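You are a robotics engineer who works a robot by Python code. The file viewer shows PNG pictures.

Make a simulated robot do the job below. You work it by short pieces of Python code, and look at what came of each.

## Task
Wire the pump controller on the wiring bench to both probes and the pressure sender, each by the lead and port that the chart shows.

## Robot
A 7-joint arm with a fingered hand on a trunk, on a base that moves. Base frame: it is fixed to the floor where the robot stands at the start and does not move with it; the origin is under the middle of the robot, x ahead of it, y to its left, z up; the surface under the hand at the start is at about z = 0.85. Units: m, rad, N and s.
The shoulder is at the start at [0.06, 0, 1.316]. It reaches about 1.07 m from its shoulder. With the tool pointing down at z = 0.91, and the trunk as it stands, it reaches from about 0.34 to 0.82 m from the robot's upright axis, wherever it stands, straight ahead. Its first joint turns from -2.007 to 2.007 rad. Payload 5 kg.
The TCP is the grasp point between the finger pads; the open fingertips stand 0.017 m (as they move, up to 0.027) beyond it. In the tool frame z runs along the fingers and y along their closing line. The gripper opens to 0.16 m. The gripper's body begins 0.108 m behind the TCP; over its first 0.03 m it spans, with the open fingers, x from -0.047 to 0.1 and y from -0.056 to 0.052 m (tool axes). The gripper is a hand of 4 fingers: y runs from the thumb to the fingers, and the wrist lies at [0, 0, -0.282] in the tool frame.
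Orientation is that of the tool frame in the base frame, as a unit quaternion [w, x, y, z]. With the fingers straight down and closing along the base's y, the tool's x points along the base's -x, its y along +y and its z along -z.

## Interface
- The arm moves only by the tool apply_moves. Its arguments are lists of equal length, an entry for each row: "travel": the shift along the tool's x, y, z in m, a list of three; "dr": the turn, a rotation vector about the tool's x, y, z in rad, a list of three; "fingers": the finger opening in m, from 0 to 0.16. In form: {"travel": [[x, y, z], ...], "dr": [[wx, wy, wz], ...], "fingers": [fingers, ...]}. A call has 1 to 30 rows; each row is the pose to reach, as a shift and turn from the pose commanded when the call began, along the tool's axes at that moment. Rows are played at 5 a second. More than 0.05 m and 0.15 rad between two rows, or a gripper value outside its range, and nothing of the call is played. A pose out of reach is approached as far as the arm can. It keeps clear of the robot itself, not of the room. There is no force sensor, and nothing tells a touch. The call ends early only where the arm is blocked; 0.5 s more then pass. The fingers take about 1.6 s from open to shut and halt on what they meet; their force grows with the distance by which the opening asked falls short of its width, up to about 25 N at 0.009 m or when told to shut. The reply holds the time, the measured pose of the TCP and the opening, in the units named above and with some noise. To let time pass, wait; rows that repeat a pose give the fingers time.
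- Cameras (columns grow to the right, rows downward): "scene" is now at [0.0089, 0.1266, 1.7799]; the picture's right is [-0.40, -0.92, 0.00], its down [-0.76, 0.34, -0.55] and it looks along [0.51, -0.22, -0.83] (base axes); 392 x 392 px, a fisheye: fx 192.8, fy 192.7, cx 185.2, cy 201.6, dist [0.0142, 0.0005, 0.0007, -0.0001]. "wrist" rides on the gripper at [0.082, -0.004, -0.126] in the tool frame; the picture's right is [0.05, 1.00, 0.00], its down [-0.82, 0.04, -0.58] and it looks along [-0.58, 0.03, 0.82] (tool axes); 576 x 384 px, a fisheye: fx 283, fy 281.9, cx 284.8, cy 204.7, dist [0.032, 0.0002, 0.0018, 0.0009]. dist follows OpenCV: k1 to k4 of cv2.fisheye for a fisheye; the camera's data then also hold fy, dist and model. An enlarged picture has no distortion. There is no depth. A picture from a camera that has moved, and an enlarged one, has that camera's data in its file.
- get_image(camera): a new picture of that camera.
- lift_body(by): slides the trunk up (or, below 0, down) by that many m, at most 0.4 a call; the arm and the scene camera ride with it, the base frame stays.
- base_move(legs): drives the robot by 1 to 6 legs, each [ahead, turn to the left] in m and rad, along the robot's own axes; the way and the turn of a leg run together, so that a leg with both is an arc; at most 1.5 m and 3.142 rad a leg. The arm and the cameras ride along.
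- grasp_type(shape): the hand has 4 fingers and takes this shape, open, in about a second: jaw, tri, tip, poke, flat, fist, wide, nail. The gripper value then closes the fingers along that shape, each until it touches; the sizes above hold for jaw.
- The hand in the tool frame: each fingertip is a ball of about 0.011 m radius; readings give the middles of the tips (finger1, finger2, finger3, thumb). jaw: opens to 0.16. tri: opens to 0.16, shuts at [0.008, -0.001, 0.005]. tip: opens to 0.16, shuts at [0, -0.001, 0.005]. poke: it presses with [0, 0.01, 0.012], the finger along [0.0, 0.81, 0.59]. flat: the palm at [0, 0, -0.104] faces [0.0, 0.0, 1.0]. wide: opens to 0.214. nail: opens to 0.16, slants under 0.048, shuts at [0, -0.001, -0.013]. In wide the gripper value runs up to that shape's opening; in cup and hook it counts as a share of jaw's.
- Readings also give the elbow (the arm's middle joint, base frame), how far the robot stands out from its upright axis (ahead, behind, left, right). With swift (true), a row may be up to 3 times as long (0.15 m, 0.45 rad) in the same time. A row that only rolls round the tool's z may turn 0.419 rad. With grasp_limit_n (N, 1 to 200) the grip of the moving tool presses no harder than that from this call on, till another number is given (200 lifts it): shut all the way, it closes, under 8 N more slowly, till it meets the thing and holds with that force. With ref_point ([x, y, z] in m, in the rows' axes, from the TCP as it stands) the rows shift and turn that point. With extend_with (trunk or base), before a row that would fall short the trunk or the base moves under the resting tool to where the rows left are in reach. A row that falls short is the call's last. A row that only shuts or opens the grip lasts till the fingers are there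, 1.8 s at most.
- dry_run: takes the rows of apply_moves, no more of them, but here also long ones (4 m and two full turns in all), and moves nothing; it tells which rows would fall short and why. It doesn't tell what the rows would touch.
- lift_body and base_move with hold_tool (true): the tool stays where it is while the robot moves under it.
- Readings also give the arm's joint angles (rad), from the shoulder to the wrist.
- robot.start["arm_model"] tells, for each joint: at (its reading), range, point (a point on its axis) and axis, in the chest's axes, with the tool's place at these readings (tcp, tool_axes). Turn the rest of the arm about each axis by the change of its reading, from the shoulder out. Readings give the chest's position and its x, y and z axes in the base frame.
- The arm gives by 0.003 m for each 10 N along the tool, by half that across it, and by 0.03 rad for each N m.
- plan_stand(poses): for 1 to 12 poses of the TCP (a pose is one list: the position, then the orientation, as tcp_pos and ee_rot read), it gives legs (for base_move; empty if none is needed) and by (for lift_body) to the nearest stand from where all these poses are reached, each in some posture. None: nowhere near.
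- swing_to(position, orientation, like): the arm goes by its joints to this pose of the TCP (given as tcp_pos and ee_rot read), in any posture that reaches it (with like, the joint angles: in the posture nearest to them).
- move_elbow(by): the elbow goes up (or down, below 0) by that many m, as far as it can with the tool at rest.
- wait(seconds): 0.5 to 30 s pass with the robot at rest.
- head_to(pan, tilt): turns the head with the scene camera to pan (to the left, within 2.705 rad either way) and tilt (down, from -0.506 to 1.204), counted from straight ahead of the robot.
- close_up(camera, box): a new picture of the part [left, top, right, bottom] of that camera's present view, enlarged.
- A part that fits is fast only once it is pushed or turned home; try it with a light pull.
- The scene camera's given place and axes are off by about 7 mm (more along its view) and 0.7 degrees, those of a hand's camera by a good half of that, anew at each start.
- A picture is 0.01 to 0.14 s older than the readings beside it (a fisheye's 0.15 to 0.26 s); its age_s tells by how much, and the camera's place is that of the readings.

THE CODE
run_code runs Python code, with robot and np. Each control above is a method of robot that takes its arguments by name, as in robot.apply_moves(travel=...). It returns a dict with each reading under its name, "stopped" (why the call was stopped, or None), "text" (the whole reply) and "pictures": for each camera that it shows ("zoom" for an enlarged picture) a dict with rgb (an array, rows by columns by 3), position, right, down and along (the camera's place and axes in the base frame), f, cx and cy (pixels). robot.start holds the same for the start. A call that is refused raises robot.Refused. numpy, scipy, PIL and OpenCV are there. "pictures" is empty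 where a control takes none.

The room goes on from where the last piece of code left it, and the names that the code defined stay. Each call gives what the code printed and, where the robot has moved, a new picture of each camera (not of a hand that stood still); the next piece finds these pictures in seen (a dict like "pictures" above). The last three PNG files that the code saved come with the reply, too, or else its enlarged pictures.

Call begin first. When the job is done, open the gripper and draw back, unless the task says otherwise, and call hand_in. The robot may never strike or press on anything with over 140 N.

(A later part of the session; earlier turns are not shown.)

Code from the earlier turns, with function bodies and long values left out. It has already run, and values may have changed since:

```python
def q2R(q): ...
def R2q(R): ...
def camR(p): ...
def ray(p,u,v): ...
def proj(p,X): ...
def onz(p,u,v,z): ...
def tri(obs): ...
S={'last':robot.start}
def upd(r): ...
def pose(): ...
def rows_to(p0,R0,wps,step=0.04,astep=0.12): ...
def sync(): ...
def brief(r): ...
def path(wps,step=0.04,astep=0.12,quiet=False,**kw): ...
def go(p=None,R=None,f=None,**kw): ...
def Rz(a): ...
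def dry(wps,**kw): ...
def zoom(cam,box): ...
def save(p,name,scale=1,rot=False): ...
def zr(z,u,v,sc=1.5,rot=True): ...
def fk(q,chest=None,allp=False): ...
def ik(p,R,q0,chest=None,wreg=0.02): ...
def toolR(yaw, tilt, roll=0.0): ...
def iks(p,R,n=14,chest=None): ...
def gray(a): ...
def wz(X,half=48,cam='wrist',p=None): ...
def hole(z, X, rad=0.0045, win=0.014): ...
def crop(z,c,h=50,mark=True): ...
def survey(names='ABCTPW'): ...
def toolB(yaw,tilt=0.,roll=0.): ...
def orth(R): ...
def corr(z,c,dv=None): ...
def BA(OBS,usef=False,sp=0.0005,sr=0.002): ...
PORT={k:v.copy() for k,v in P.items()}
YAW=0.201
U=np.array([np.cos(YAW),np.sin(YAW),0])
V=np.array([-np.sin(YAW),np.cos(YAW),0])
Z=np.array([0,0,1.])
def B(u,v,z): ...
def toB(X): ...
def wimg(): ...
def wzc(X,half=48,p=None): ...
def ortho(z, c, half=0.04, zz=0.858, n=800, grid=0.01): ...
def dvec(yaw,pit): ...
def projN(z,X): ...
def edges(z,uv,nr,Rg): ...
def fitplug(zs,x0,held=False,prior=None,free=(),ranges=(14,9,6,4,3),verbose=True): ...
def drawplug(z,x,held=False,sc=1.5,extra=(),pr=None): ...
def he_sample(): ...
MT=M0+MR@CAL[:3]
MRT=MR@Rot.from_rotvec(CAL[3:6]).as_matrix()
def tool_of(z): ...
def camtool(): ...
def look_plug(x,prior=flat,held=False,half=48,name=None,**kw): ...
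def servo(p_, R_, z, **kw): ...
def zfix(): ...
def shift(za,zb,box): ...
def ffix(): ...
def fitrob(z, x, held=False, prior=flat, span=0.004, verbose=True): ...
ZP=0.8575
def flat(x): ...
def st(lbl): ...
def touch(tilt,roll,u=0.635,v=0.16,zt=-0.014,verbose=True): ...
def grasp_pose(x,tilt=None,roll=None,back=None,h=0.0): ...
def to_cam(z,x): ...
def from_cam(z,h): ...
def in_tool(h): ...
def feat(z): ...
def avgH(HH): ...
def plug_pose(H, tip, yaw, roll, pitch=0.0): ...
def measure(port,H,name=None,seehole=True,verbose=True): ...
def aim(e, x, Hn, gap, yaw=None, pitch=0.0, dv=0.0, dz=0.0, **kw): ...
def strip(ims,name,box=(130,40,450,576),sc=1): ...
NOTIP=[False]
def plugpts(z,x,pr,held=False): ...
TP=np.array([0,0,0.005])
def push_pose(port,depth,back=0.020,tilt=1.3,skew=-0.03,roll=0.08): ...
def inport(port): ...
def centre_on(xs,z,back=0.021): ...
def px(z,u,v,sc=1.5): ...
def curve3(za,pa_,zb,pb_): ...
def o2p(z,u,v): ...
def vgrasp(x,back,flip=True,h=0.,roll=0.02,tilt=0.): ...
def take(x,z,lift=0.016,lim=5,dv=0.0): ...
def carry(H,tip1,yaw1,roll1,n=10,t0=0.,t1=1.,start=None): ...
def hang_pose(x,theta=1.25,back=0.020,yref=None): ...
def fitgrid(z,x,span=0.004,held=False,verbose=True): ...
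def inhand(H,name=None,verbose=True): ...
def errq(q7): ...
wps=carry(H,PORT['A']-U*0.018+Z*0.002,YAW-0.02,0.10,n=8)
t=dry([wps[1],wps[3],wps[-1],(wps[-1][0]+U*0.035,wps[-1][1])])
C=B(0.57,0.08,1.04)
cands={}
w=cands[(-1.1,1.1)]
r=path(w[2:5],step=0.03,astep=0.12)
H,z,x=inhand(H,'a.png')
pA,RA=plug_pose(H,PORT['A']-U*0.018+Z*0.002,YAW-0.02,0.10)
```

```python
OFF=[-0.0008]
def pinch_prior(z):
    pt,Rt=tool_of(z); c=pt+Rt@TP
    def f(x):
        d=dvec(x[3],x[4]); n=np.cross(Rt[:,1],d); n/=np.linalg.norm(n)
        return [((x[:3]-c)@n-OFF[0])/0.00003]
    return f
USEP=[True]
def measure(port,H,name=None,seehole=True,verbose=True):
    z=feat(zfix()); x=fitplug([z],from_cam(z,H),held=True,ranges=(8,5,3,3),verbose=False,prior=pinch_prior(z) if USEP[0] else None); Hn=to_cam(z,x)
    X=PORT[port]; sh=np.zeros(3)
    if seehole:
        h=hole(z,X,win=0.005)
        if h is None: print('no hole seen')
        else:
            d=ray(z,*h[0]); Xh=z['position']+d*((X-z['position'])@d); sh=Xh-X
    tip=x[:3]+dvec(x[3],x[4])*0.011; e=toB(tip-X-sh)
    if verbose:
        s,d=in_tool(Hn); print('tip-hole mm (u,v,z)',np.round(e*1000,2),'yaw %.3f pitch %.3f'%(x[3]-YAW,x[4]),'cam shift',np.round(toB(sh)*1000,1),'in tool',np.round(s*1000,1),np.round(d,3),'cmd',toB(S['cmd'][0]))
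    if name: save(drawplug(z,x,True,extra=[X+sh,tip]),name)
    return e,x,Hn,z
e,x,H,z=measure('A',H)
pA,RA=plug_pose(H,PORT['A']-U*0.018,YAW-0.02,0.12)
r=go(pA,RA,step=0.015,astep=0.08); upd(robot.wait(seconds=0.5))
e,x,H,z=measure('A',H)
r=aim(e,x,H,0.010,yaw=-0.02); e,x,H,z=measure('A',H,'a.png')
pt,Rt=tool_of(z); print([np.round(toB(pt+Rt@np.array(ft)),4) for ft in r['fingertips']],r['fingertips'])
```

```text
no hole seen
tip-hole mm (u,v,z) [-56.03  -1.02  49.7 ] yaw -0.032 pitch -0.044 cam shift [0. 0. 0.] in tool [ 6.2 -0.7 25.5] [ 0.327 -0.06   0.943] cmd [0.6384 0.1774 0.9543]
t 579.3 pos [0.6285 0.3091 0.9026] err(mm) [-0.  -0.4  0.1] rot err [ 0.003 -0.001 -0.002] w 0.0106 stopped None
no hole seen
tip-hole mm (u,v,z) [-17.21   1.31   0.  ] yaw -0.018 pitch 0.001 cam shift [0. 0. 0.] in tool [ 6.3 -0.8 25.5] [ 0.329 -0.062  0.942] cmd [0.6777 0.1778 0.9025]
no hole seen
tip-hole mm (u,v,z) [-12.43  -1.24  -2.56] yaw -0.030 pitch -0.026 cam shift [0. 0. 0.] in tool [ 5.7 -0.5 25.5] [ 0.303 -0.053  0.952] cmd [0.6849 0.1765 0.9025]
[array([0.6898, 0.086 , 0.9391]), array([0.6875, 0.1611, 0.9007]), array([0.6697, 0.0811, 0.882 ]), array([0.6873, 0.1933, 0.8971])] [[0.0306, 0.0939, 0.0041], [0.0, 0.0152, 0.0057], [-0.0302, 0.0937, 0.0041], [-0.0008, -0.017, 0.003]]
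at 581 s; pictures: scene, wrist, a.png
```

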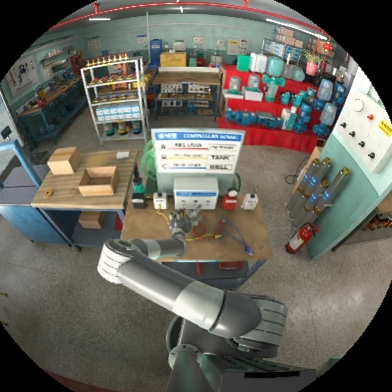

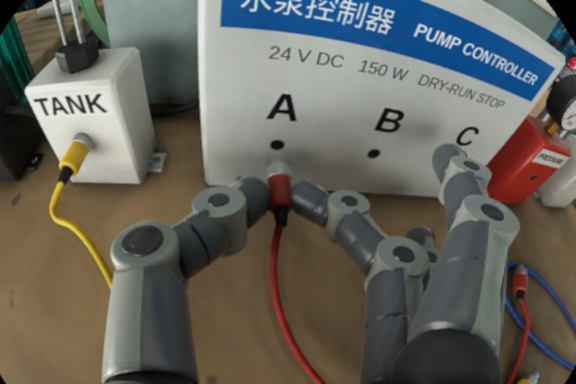

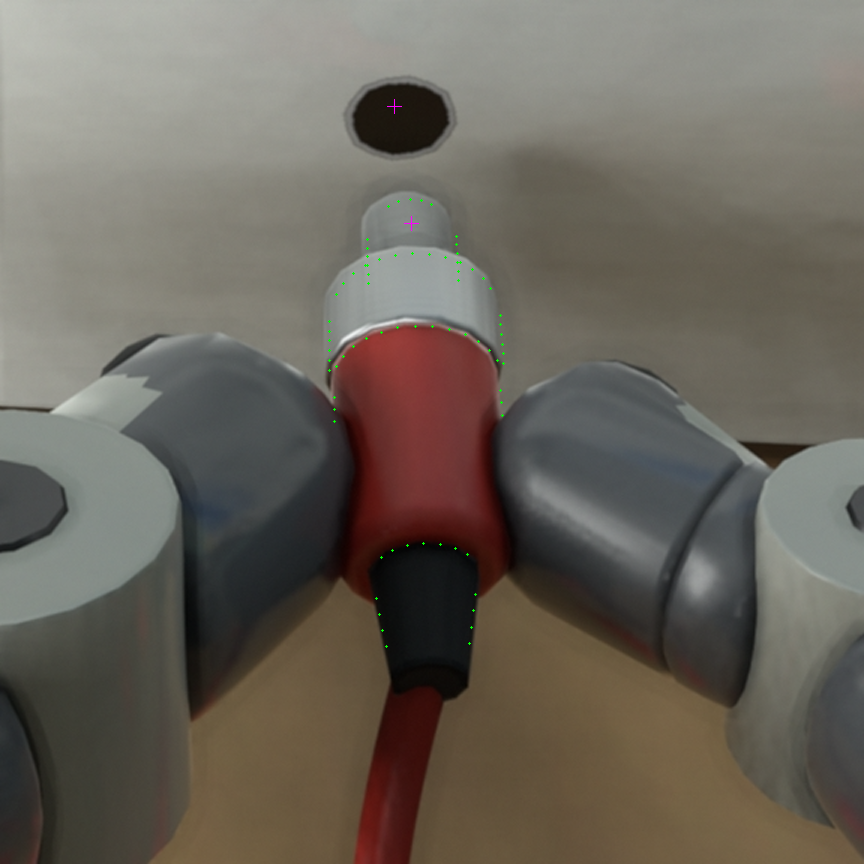

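```python
def H_from_tool(s,d):
    d=np.array(d,float); d/=np.linalg.norm(d); return MRT.T@(np.array(s)-MT),MRT.T@d
H=H_from_tool([0.00625,-0.0008,0.0255],[0.329,-0.062,0.942]); ZREF=[z]
def measureF(port,H,name=None,seehole=True):
    z=zfix(); x=from_cam(z,H); X=PORT[port]; sh=np.zeros(3)
    if seehole:
        h=hole(z,X,win=0.009)
        if h is None: print('no hole seen')
        else:
            d=ray(z,*h[0]); Xh=z['position']+d*((X-z['position'])@d); sh=Xh-X
    tip=x[:3]+dvec(x[3],x[4])*0.011; e=toB(tip-X-sh)
    print('tip-hole mm (u,v,z)',np.round(e*1000,2),'yaw %.3f pitch %.3f'%(x[3]-YAW,x[4]),'cam shift',np.round(toB(sh)*1000,1),'cmd',toB(S['cmd'][0]),'plug px shift',shift(ZREF[0],z,(240,205,315,240)),shift(ZREF[0],z,(240,350,325,470)))
    if name: save(drawplug(z,x,True,extra=[X+sh,tip]),name)
    return e,x,z
e,x,z=measureF('A',H)
r=aim(e,x,H,0.009,yaw=-0.02); e,x,z=measureF('A',H)
for i in range(3):
    if np.hypot(e[1],e[2])<0.0005: break
    r=aim(e,x,H,0.009); e,x,z=measureF('A',H)
e,x,z=measureF('A',H,'a.png')
```

```text
tip-hole mm (u,v,z) [-11.43  -0.18  -1.01] yaw -0.018 pitch 0.001 cam shift [-0.8 -0.6 -0.8] cmd [0.6849 0.1765 0.9025] plug px shift (0, 0, 1.0) (0, 0, 1.0)
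tip-hole mm (u,v,z) [-9.21  0.32 -0.1 ] yaw -0.017 pitch 0.002 cam shift [-0.2  0.4 -0.3] cmd [0.6873 0.1768 0.9035] plug px shift (-1, 0, 0.88) (0, 0, 1.0)
tip-hole mm (u,v,z) [-9.21  0.31 -0.1 ] yaw -0.017 pitch 0.002 cam shift [-0.2  0.4 -0.3] cmd [0.6873 0.1768 0.9035] plug px shift (-1, 0, 0.88) (0, 0, 1.0)
at 582 s; pictures: scene, wrist, a.png
```

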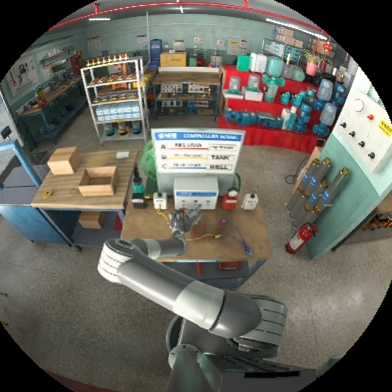

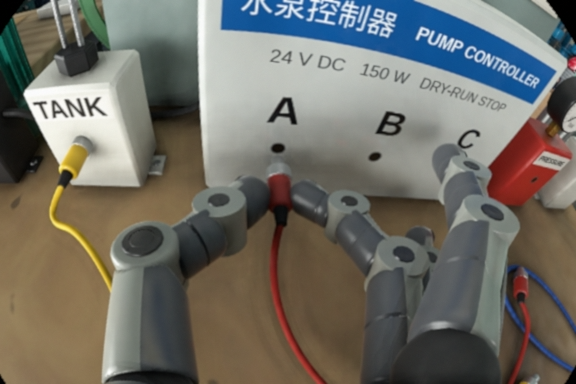

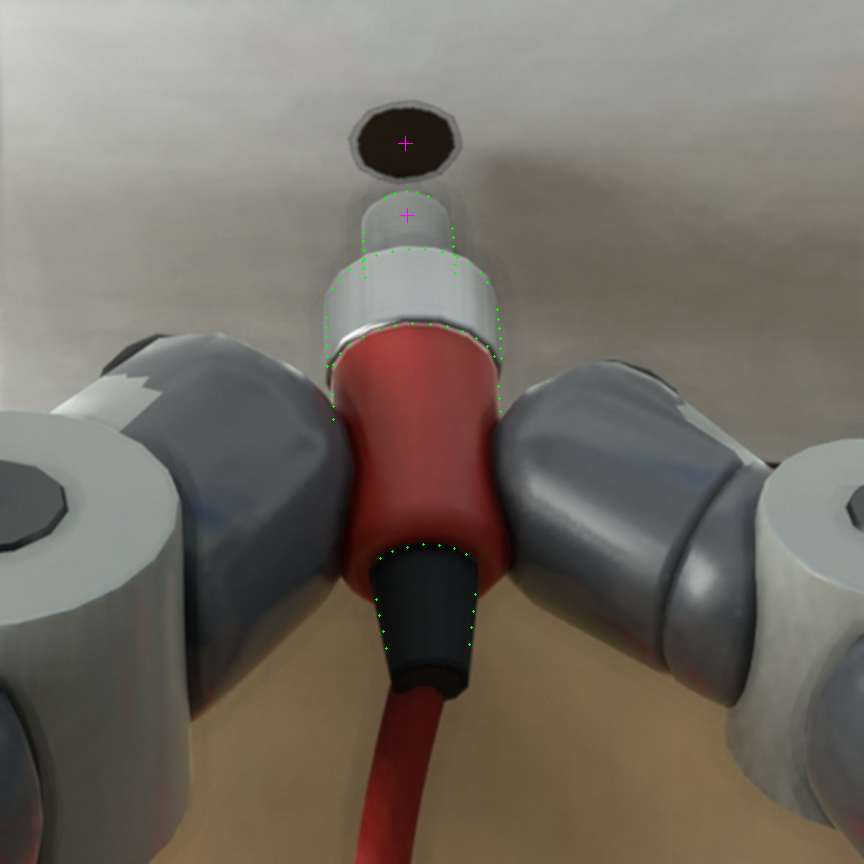

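```python
ims=[]; p0=S['cmd'][0]+B(0,-0.0002,0)
for du in (0.0065,0.0095,0.012):
    r=go(p0+U*du,step=0.002,quiet=True); r=upd(robot.wait(seconds=0.5)); e,x,z=measureF('A',H,seehole=False); ims.append(z); print('   meas',toB(pose()[0]))
strip(ims,'a.png',box=(150,40,400,480),sc=1.8)
```

```text
tip-hole mm (u,v,z) [-2.05  0.71  0.31] yaw -0.018 pitch 0.000 cam shift [0. 0. 0.] cmd [0.6938 0.1766 0.9035] plug px shift (0, 0, 0.99) (0, 0, 1.0)
   meas [0.6945 0.1772 0.9031]
tip-hole mm (u,v,z) [ 2.03 -0.39 -1.05] yaw -0.018 pitch 0.002 cam shift [0. 0. 0.] cmd [0.6968 0.1766 0.9035] plug px shift (0, 0, 0.98) (0, 0, 1.0)
   meas [0.6979 0.1764 0.9025]
tip-hole mm (u,v,z) [ 2.92 -0.32 -0.79] yaw -0.018 pitch 0.003 cam shift [0. 0. 0.] cmd [0.6993 0.1766 0.9035] plug px shift (-16, 3, 0.96) (-25, 1, 0.64)
   meas [0.6986 0.1761 0.9027]
at 588 s; pictures: scene, wrist, a.png
```

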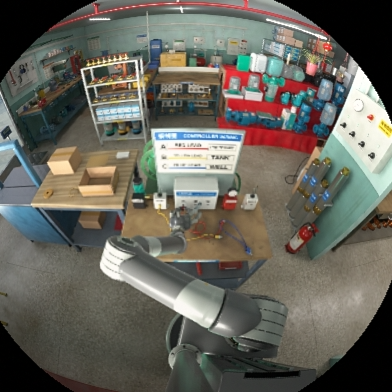

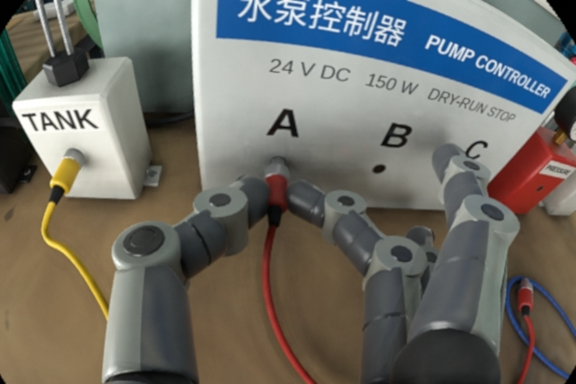

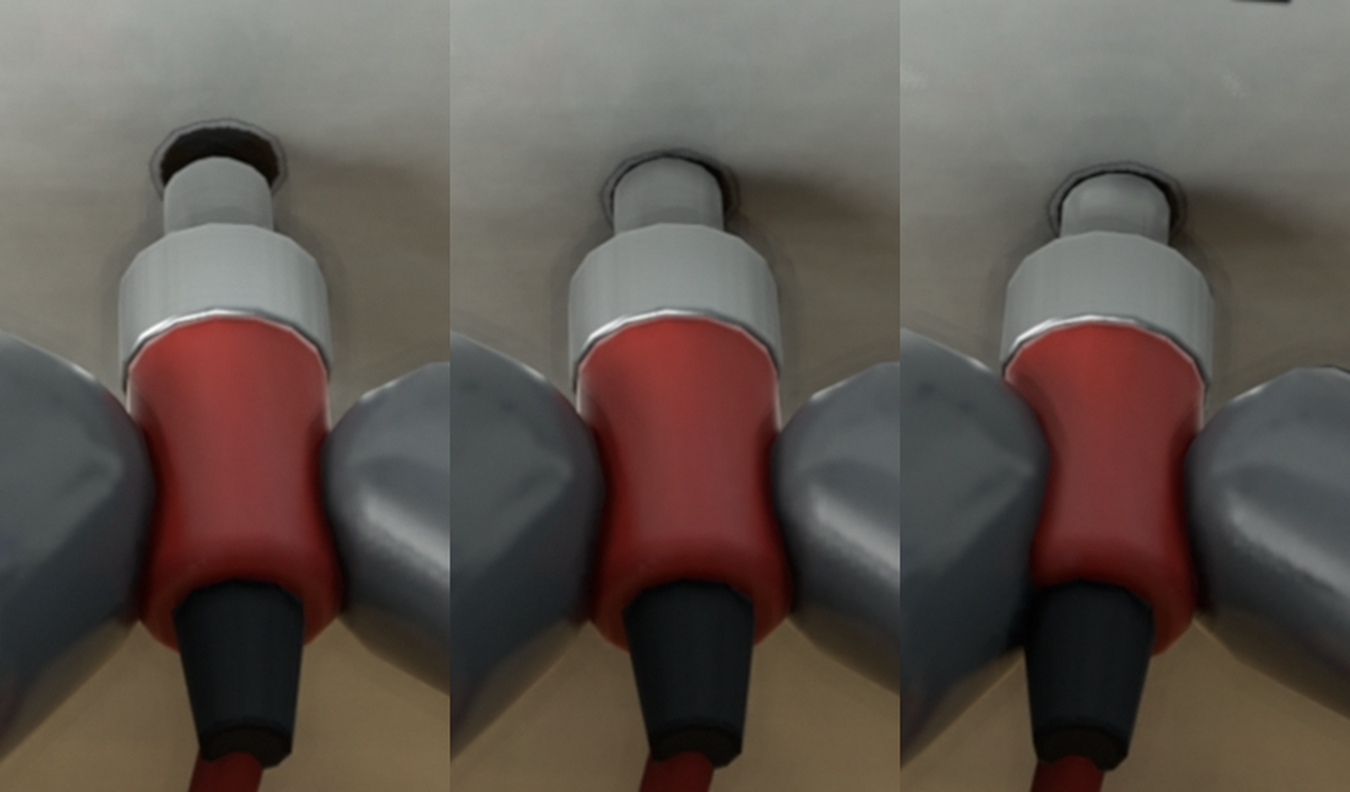

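```python
def camfix(names):
    # shift of the world as the camera sees it, from free ports
    p=wimg(); A=np.eye(3)/0.0007**2; b=np.zeros(3); k=0
    for n in names:
        zz_=wzc(PORT[n],p=p); h=None if zz_ is None else hole(zz_,PORT[n],win=0.009)
        if h is None: continue
        d=ray(zz_,*h[0]); M=(np.eye(3)-np.outer(d,d))/0.0003**2; A+=M; b+=M@(zz_['position']-PORT[n]); k+=1
    return np.linalg.solve(A,b),k
def fit_in(port,x0,others,name=None):
    sh,k=camfix(others); X=PORT[port]+sh; z=feat(zfix())
    def pr(x):
        d=dvec(x[3],x[4]); t=((X-x[:3])@U)/(d@U); w=x[:3]+d*t-X; return [(w@V)/0.0001,w[2]/0.00005]
    NOTIP[0]=True
    x=fitplug([z],x0,held=True,prior=pr,ranges=(14,10,6,4,3),verbose=False); NOTIP[0]=False
    H=to_cam(z,x); s,dd=in_tool(H)
    print('depth mm %.1f'%(((x[:3]-X)@U+0.011)*1000),'yaw %.3f pitch %.3f'%(x[3]-YAW,x[4]),'axis off pinch',np.round((s-dd*((s-TP)@dd)-TP)*1000,1),'back %.1f'%(((s-TP)@dd)*1000),'d',np.round(dd,3),'sh',np.round(toB(sh)*1000,1),k)
    if name: save(drawplug(z,x,True,extra=[X]),name)
    return x,z,H
x0=np.r_[PORT['A']-U*0.009+V*0.001,YAW-0.10,0.0]
x,z,Hx=fit_in('A',x0,'B','a.png'); print(S['last']['fingertips'],S['last']['width'])
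```

```text
depth mm 1.1 yaw -0.088 pitch -0.031 axis off pinch [ 1.  -1.6 -0.3] back 19.2 d [0.29  0.003 0.957] sh [-0.3 -0.2 -0.2] 1
[[0.0306, 0.0939, 0.0041], [-0.0001, 0.0113, 0.0049], [-0.0302, 0.0937, 0.0041], [-0.0002, -0.0172, 0.0032]] 0.01
at 594 s; pictures: a.png
```

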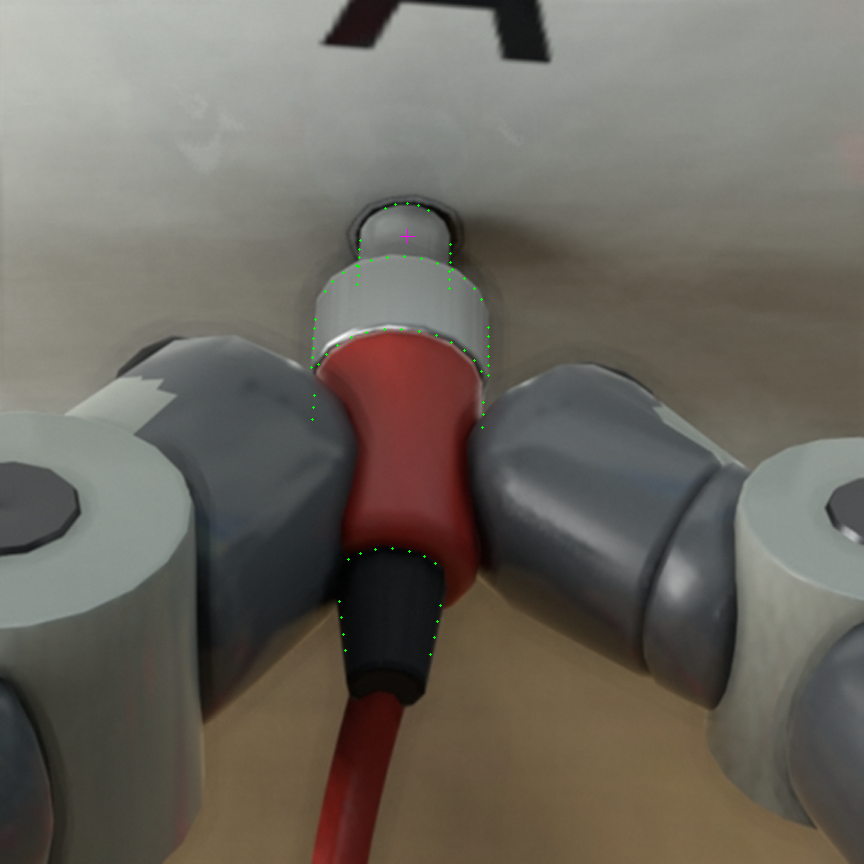

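```python
ims=[z]
r=go(S['cmd'][0]+B(-0.0003,-0.0022,-0.0006),step=0.002,quiet=True,grasp_limit_n=16); r=upd(robot.wait(seconds=0.6)); print(r['fingertips'],r['width'])
x,z,Hx=fit_in('A',np.r_[x[:3]-V*0.0006,YAW-0.03,-0.01],'B'); ims.append(z)
strip(ims,'a.png',box=(150,40,400,480),sc=1.8)
```

```text
[[0.0306, 0.0939, 0.0041], [0.0006, 0.013, 0.0061], [-0.0298, 0.0949, 0.0033], [0.0003, -0.0157, 0.0034]] 0.0078
depth mm 0.9 yaw 0.022 pitch -0.022 axis off pinch [ 0.8 -1.3 -0.4] back 19.2 d [ 0.311 -0.103  0.945] sh [-0.5  0.1 -0.6] 1
at 601 s; pictures: scene, wrist, a.png
```

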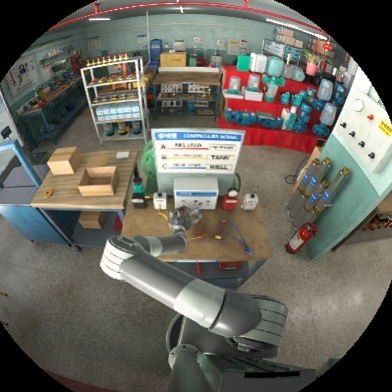

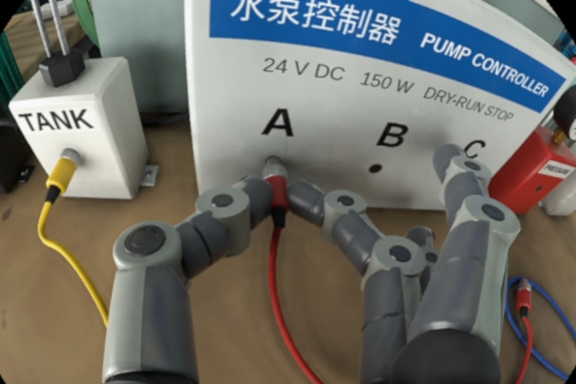

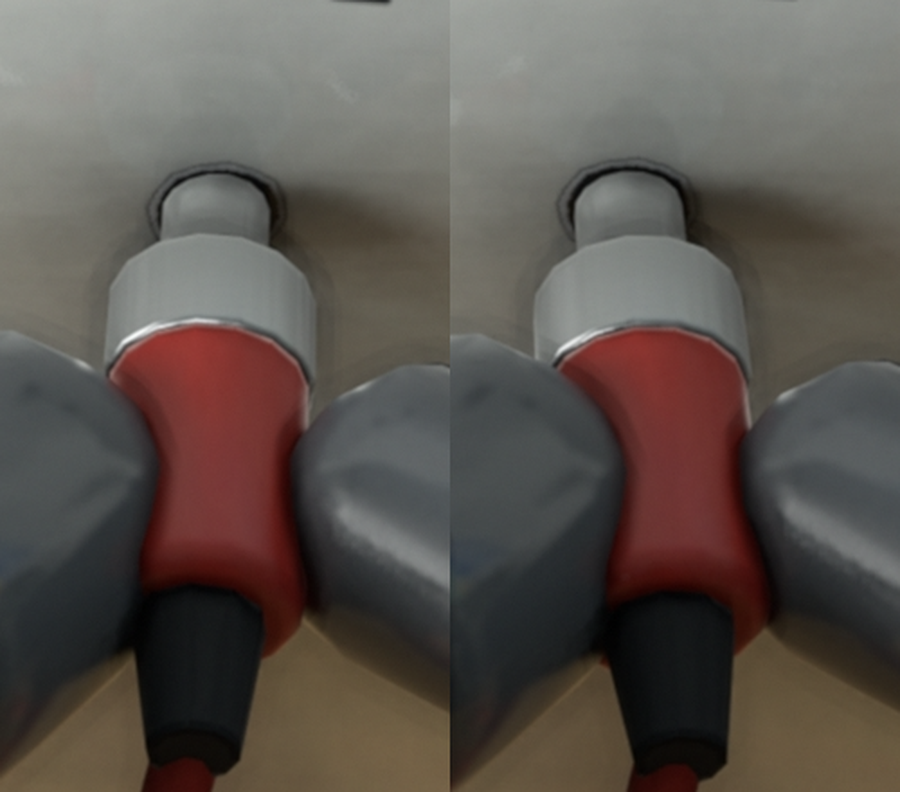

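```python
ims=[]
for i in range(2):
    r=go(S['cmd'][0]+B(0.0015,0.0002 if i==0 else 0,0),step=0.001,quiet=True); r=upd(robot.wait(seconds=0.5))
    x,z,Hx=fit_in('A',x,'B'); ims.append(z); print('   lag',np.round(toB(S['cmd'][0]-pose()[0])*1000,1),r['width'])
    if abs(x[3]-YAW)>0.09 or abs(x[4])>0.09: break
strip(ims,'a.png',box=(150,40,400,480),sc=1.8)
```

```text
depth mm 1.3 yaw -0.008 pitch -0.035 axis off pinch [ 1.4 -2.  -0.6] back 18.6 d [ 0.296 -0.075  0.952] sh [-0.4 -0.1 -0.3] 1
   lag [0.2 0.2 1.3] 0.0077
depth mm 3.0 yaw -0.017 pitch -0.047 axis off pinch [ 1.4 -2.  -0.5] back 17.8 d [ 0.285 -0.066  0.956] sh [0.3 0.3 0.1] 1
   lag [ 0.5 -0.5 -0.1] 0.0077
at 613 s; pictures: scene, wrist, a.png
```

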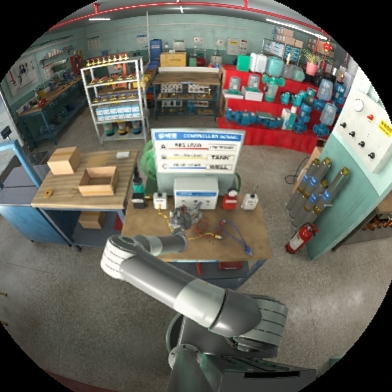

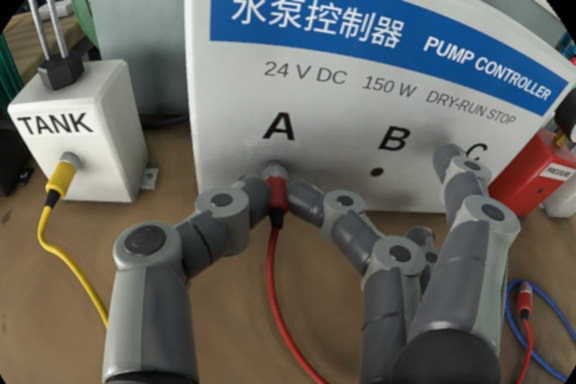

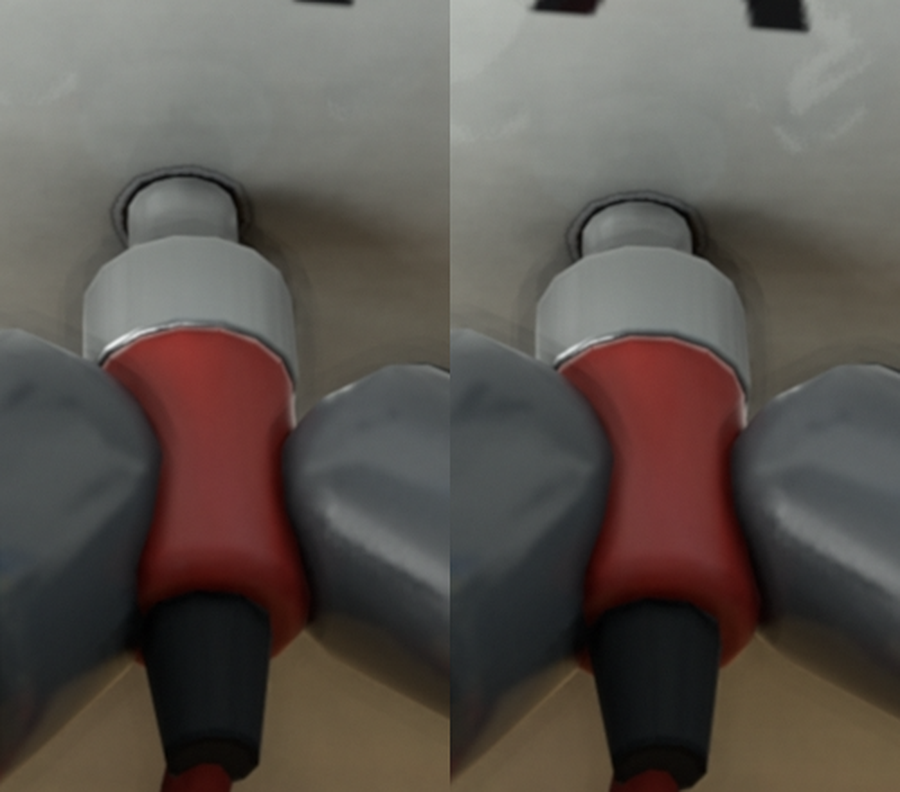

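```python
ims=[]
r=go(S['cmd'][0]+B(0.0045,0.0,-0.0004),step=0.0015,quiet=True,grasp_limit_n=22); r=upd(robot.wait(seconds=0.5))
xg=x.copy(); xg[:3]+=U*0.003
x,z,Hx=fit_in('A',xg,'B','a.png'); print('   lag',np.round(toB(S['cmd'][0]-pose()[0])*1000,1),r['width'])
pt,Rt=tool_of(z); print([np.round(toB(pt+Rt@np.array(ft)),4) for ft in r['fingertips']])
```

```text
depth mm 5.7 yaw 0.006 pitch -0.030 axis off pinch [ 0.7 -1.2 -0.3] back 17.7 d [ 0.303 -0.09   0.949] sh [ 0.2 -0.1  0.2] 1
   lag [1.  1.  0.9] 0.0076
[array([0.7116, 0.0841, 0.9404]), array([0.7099, 0.1626, 0.9019]), array([0.6908, 0.0781, 0.884 ]), array([0.7093, 0.1895, 0.8997])]
at 621 s; pictures: scene, wrist, a.png
```

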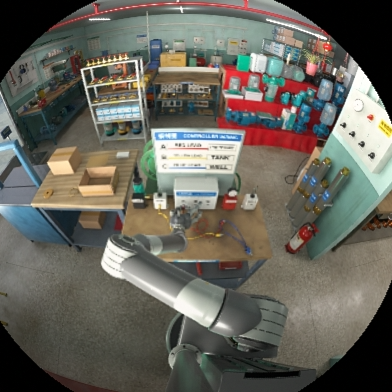

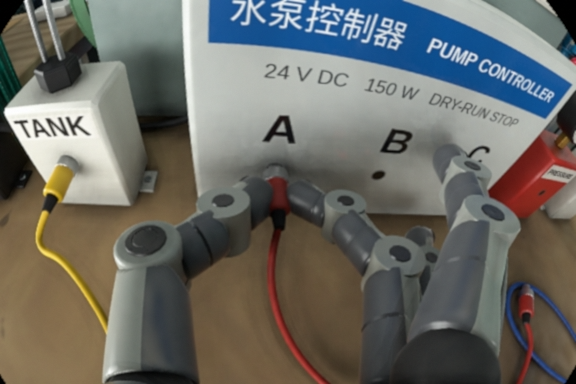

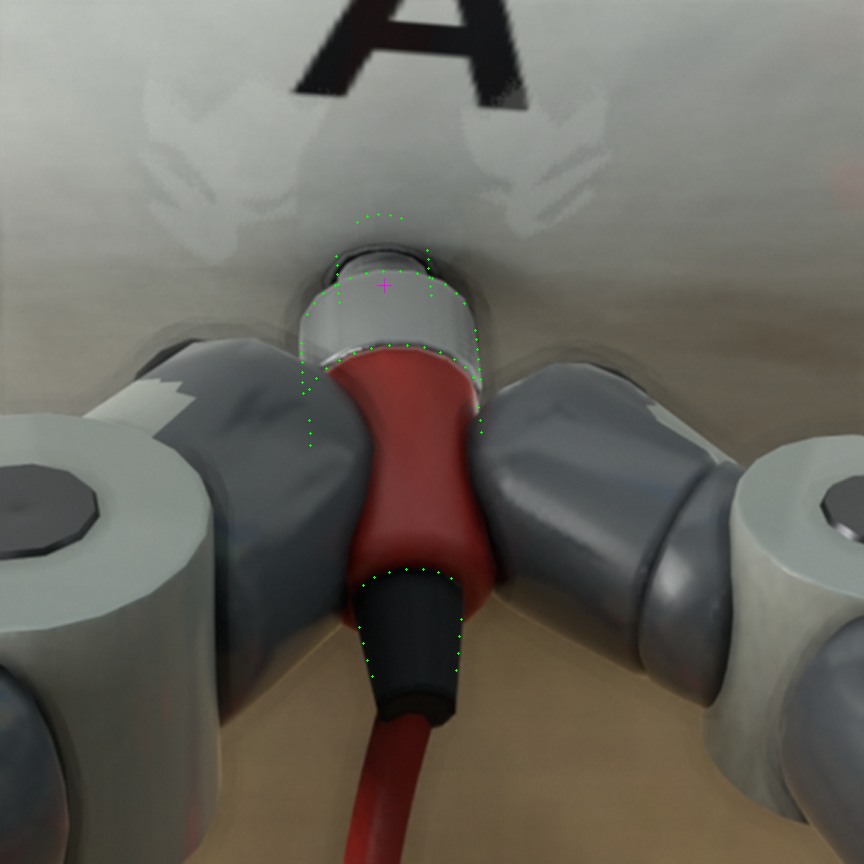

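```python
def regrip(port,depth=0.0055,skew=-0.03,roll=0.10):
    r=go(f=0.024,quiet=True,grasp_limit_n=200); upd(robot.wait(seconds=0.6))
    p_,R_=push_pose(port,depth,back=0.021,skew=skew,roll=roll)
    r=go(p_,R_,step=0.004,astep=0.04,quiet=True); upd(robot.wait(seconds=0.5))
    xs=np.r_[PORT[port]+U*(depth-0.011),YAW,0]; NOTIP[0]=True
    z=feat(wzc(xs[:3]-U*0.008)); xs=fitrob(z,xs,prior=inport(port),span=0.003); NOTIP[0]=False
    d=centre_on(xs,z); print('centre',np.round(toB(d)*1000,1))
    if np.linalg.norm(d)>0.0008: r=go(S['cmd'][0]+d*0.8,step=0.004,quiet=True); upd(robot.wait(seconds=0.5))
    z0=zfix()
    r=go(f=0.0,grasp_limit_n=200,quiet=True); r=upd(robot.wait(seconds=0.8)); print(r['width'],r['fingertips'])
    pt,Rt=camtool(); print([np.round(toB(pt+Rt@np.array(ft)),4) for ft in r['fingertips']])
    return [z0,zfix()],0.7328-xs[:3]@U
def push(dus,p0):
    ims=[]
    for du in dus:
        r=go(p0+U*du,step=0.0012,quiet=True); r=upd(robot.wait(seconds=0.5)); z=zfix(); ims.append(z)
        pt,Rt=tool_of(z); print(du,'cam',toB(pt),'meas',toB(pose()[0]),'cmd',toB(S['cmd'][0]),r['width'])
    return ims
ims,left=regrip('A'); p0=S['cmd'][0].copy(); print('left',left,'start',toB(pose()[0]))
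ims+=push([0.007,0.0105],p0)
strip(ims,'a.png',box=(130,40,430,500),sc=1.3)
```

```text
shoulder(uvz) [0.7284 0.1762 0.9001] yaw-bench 0.005 pitch -0.000 med res 1.05 n 70 sd [0.1 0.  0.1 2.3 1. ] {}
centre [ 0.7 -0.3  0.8]
0.0102 [[0.0301, 0.0949, 0.0043], [-0.0004, 0.0147, 0.0059], [-0.0304, 0.0935, 0.0053], [-0.0002, -0.0164, 0.0031]]
[array([0.7121, 0.0825, 0.9378]), array([0.7078, 0.1596, 0.9002]), array([0.6969, 0.0786, 0.8793]), array([0.706 , 0.1907, 0.8981])]
left 0.004426229050034425 start [0.7043 0.1745 0.9013]
0.007 cam [0.7062 0.1766 0.9009] meas [0.7046 0.1755 0.9014] cmd [0.709  0.1759 0.9021] 0.0107
0.0105 cam [0.7091 0.1769 0.9009] meas [0.709  0.1755 0.9016] cmd [0.7125 0.1759 0.9021] 0.0109
at 643 s; pictures: scene, wrist, a.png
```

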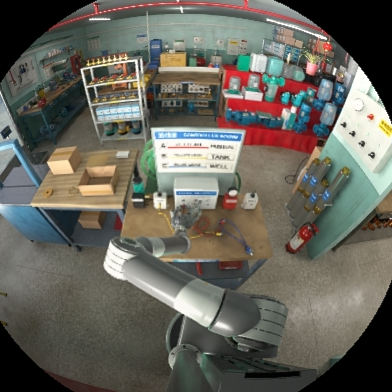

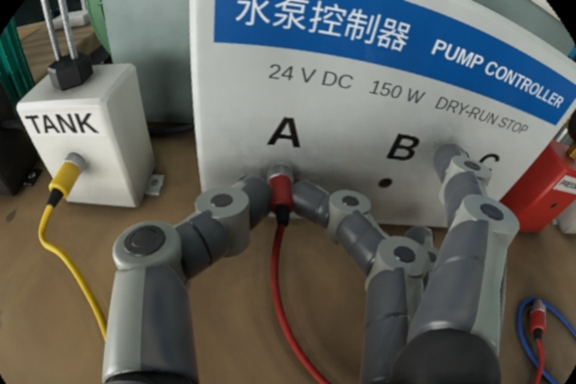

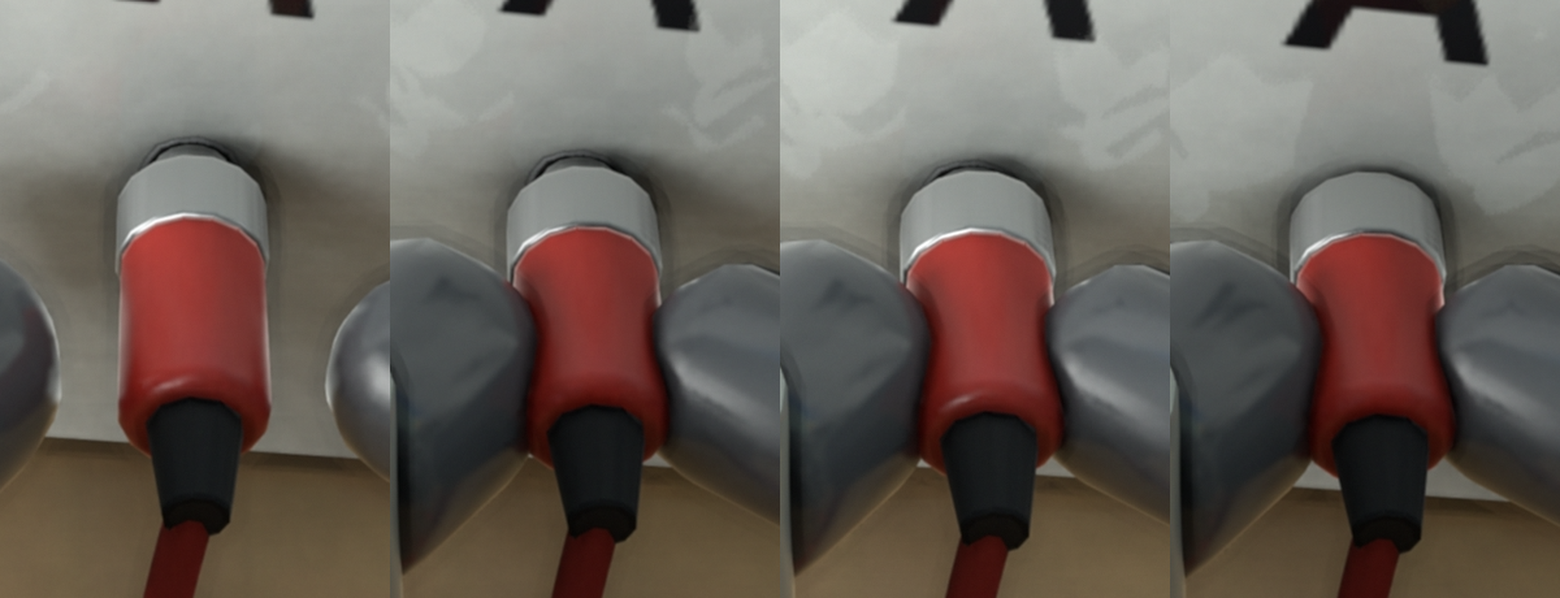

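```python
def finish(port,p0,du):
    ims=push([du],p0); uh=(camtool()[0]@U+pose()[0]@U)/2-0.0008-p0@U
    ims+=push([uh-0.002],p0); go(p0+U*uh,quiet=True)
    go(f=0.026,quiet=True); upd(robot.wait(seconds=0.8)); ims.append(zfix())
    go(S['cmd'][0]+Z*0.035-U*0.008,step=0.008,quiet=True)
    return ims
def verify(port,name):
    X=toB(PORT[port]); go(B(0.665,X[1]+0.01,0.955),toolR(YAW,0.72,0.0),0.05,step=0.02,astep=0.08,quiet=True); upd(robot.wait(seconds=0.6))
    z=feat(wzc(PORT[port]-U*0.01)); NOTIP[0]=True; xs=fitrob(z,np.r_[PORT[port],YAW,0],prior=inport(port),span=0.003); NOTIP[0]=False; save(z,name,1.2)
ims=finish('A',p0,0.0125); strip(ims,'a.png',box=(130,40,430,500),sc=1)
verify('A','b.png')
go(B(0.56,0.05,1.03),toolR(YAW,0.7,0.0),0.16,step=0.03,astep=0.1,quiet=True); upd(robot.wait(seconds=0.8))
p=wimg(); save(ortho(p,[0.60,0.02],half=0.25,zz=0.855,grid=0.05,n=1000),'c.png')
```

```text
0.0125 cam [0.7101 0.1759 0.9005] meas [0.7101 0.1756 0.9011] cmd [0.7145 0.1759 0.9021] 0.011
0.005311488110806841 cam [0.7088 0.1764 0.9008] meas [0.7096 0.1764 0.9016] cmd [0.7073 0.1759 0.9021] 0.0105
shoulder(uvz) [0.7337 0.1757 0.9001] yaw-bench 0.008 pitch -0.000 med res 0.71 n 60 sd [0.  0.1 0.1 3.2 1. ] {}
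at 661 s; pictures: scene, wrist, a.png, b.png, c.png
```

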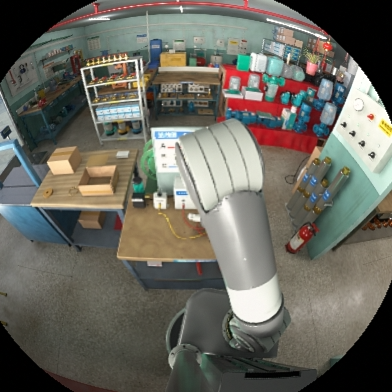

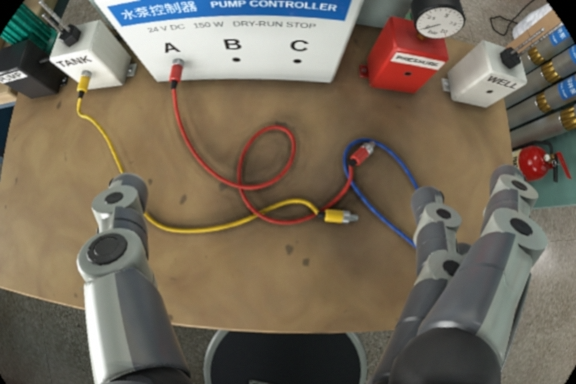

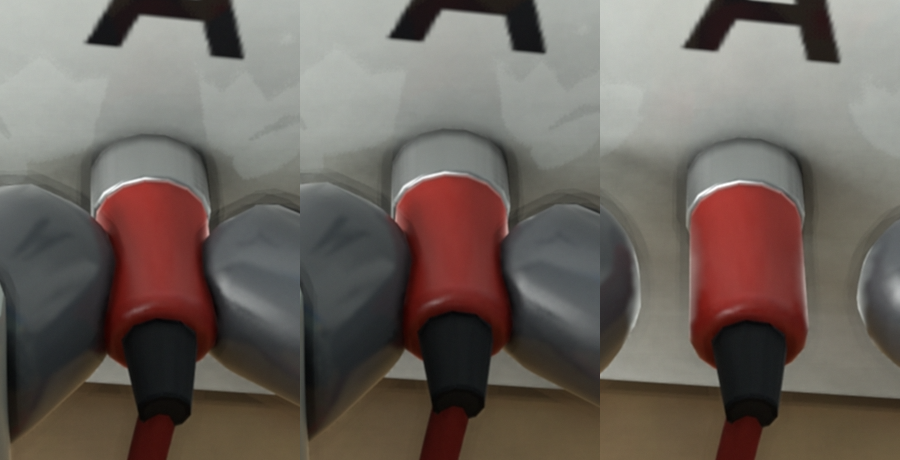

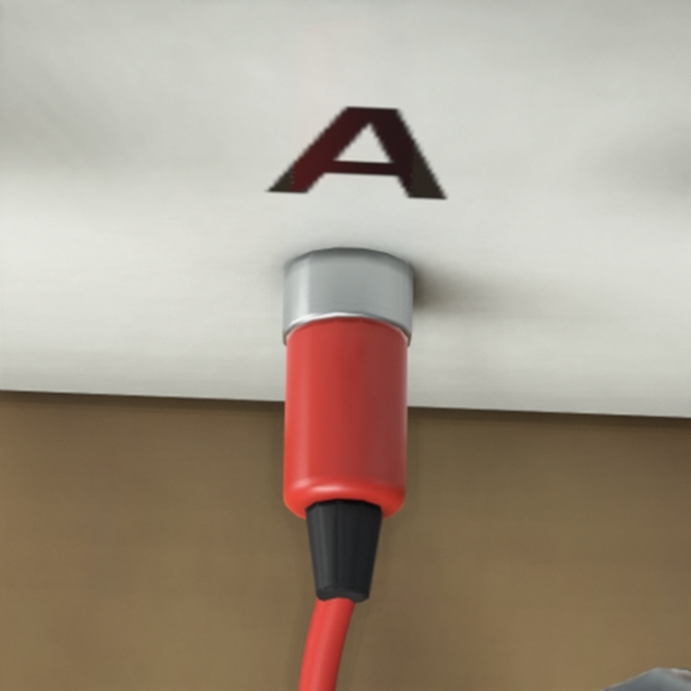

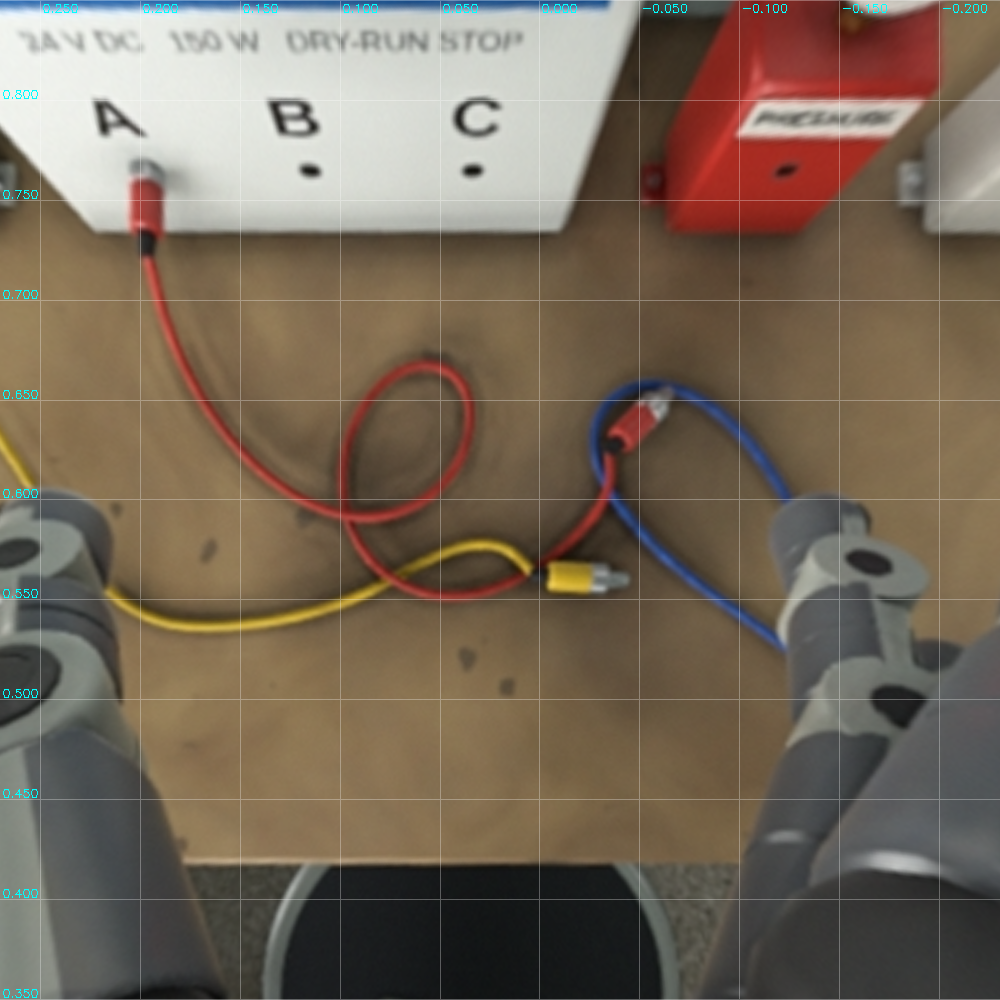

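```python
wps=[(B(0.52,-0.10,1.0),toolR(YAW-0.2,0.55)),(B(0.50,-0.17,0.96),toolR(YAW-0.3,0.35))]; print(dry(wps))
r=path(wps,step=0.03,astep=0.1); upd(robot.wait(seconds=0.6)); print(r['joint angles'],r['elbow'])
p=wimg(); za=wzc(B(0.46,-0.19,ZP),70,p)
save(ortho(za,[0.46,-0.19],half=0.06,zz=ZP,grid=0.01),'a.png'); save(ortho(p,[0.53,-0.15],half=0.18,zz=0.854,grid=0.05),'b.png')
```

```text
every row is in reach
fingertips at the last pose, as now bent (base frame): [[0.535, -0.193, 0.984], [0.517, -0.157, 0.953], [0.48, -0.185, 0.961], [0.534, 0.025, 0.956]]
t 664.3 pos [ 0.5268 -0.0665  0.9572] err(mm) [ 2.9  0.3 -2.8] rot err [-0.001  0.     0.001] w 0.16 stopped None
[-0.105, 0.606, -0.272, 2.327, -0.82, -0.229, 2.525] [0.3107, 0.0163, 1.5922]
at 665 s; pictures: scene, wrist, a.png, b.png
```

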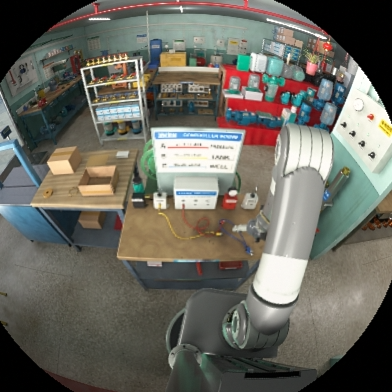

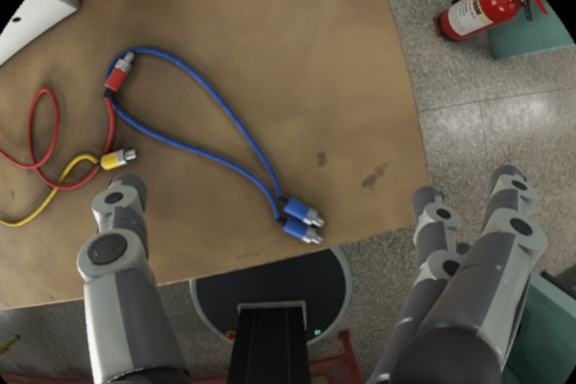

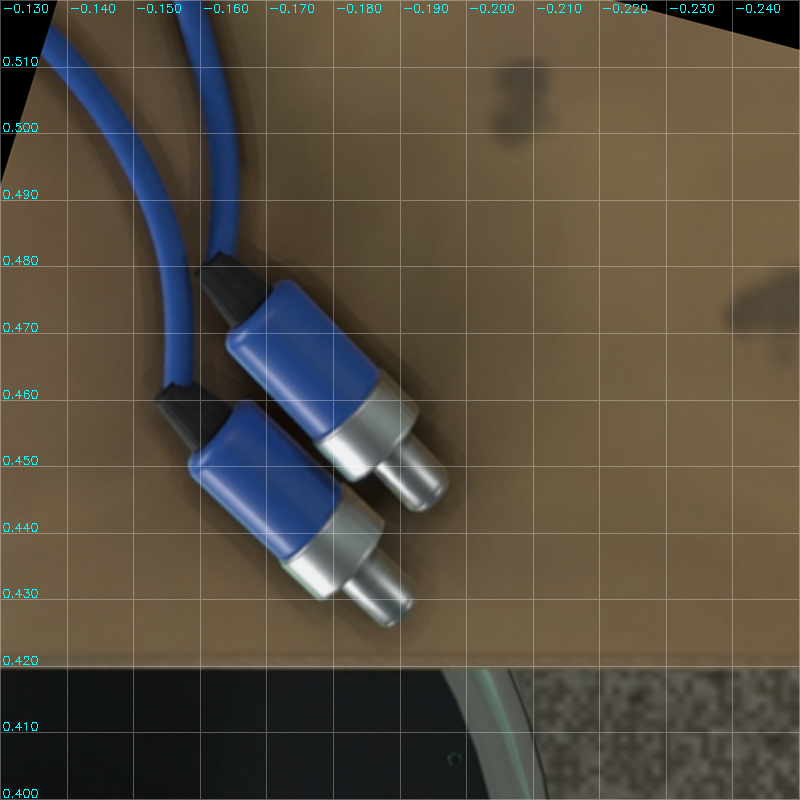

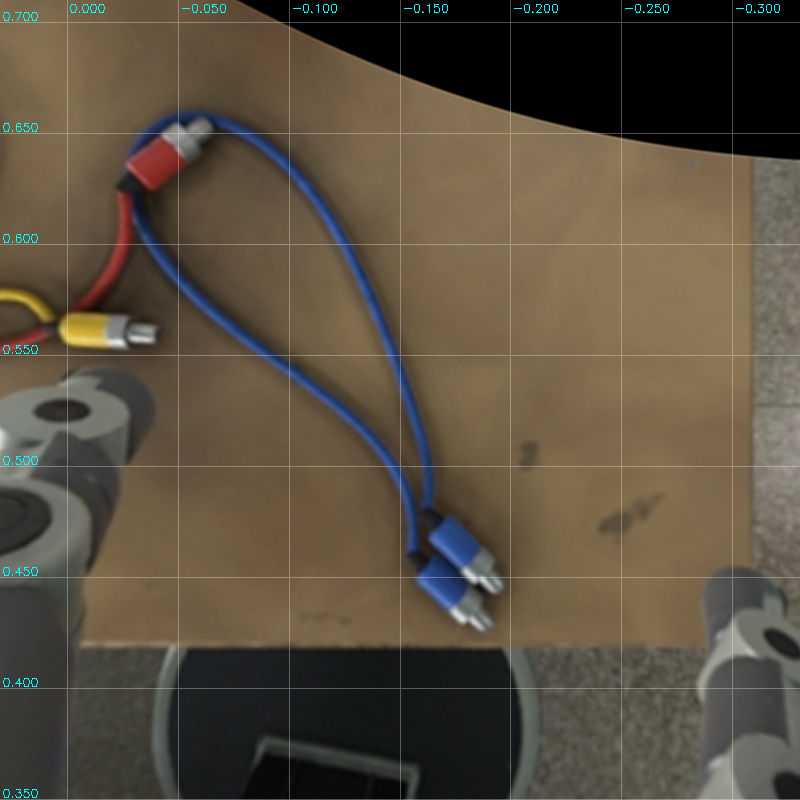

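```python
import inspect
print(S['cmd'],S['f'])
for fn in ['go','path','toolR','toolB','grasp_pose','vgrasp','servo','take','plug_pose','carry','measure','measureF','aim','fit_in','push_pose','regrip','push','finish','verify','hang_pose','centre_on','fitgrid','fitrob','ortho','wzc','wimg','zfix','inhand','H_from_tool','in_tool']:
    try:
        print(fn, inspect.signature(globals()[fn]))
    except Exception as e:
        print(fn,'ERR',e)
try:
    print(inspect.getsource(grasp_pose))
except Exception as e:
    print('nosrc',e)
z=wimg()
print(type(z), z.keys() if hasattr(z,'keys') else None)
```

```text
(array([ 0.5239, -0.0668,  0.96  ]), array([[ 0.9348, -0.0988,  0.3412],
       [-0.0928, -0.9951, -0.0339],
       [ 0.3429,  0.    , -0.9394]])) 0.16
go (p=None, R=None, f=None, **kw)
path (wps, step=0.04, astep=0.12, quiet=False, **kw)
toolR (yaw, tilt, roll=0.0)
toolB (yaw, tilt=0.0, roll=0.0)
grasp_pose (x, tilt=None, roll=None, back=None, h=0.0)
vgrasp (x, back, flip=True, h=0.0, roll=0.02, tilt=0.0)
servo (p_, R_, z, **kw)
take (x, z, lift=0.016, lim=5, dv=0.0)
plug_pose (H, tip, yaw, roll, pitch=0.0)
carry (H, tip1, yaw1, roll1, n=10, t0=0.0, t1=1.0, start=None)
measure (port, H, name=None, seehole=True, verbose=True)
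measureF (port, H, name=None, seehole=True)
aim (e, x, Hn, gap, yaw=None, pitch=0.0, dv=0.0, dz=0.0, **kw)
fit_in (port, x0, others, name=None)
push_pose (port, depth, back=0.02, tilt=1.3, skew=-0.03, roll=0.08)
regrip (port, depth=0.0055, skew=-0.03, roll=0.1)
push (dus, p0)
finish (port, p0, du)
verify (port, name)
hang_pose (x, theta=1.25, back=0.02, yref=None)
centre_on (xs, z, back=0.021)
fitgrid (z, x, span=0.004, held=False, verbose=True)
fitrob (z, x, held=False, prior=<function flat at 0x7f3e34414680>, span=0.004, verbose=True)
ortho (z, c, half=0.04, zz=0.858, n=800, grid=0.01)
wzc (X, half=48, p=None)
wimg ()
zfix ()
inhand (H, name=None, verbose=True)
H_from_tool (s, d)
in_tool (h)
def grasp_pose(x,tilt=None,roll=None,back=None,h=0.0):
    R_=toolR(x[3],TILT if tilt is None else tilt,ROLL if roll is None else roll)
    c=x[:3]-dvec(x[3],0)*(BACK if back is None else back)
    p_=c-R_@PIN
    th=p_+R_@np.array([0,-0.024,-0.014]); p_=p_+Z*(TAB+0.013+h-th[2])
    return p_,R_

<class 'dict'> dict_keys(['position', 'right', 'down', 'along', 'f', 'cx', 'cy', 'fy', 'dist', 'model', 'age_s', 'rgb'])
at 665 s; pictures: none, as the robot has not moved
```

```python
z=wimg(); save(z['rgb'],'w0.png',2)
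r=robot.get_image(camera='scene'); sc=r['pictures']['scene']
print(proj(sc,B(0.45,-0.2,0.85)),proj(sc,B(0.73,0.3,0.9)))
zz=zoom('scene',[110,90,330,310]); 
```

```text
[253.5739 250.0849] [161.4876 203.1607]
at 665 s; pictures: w0.png
```

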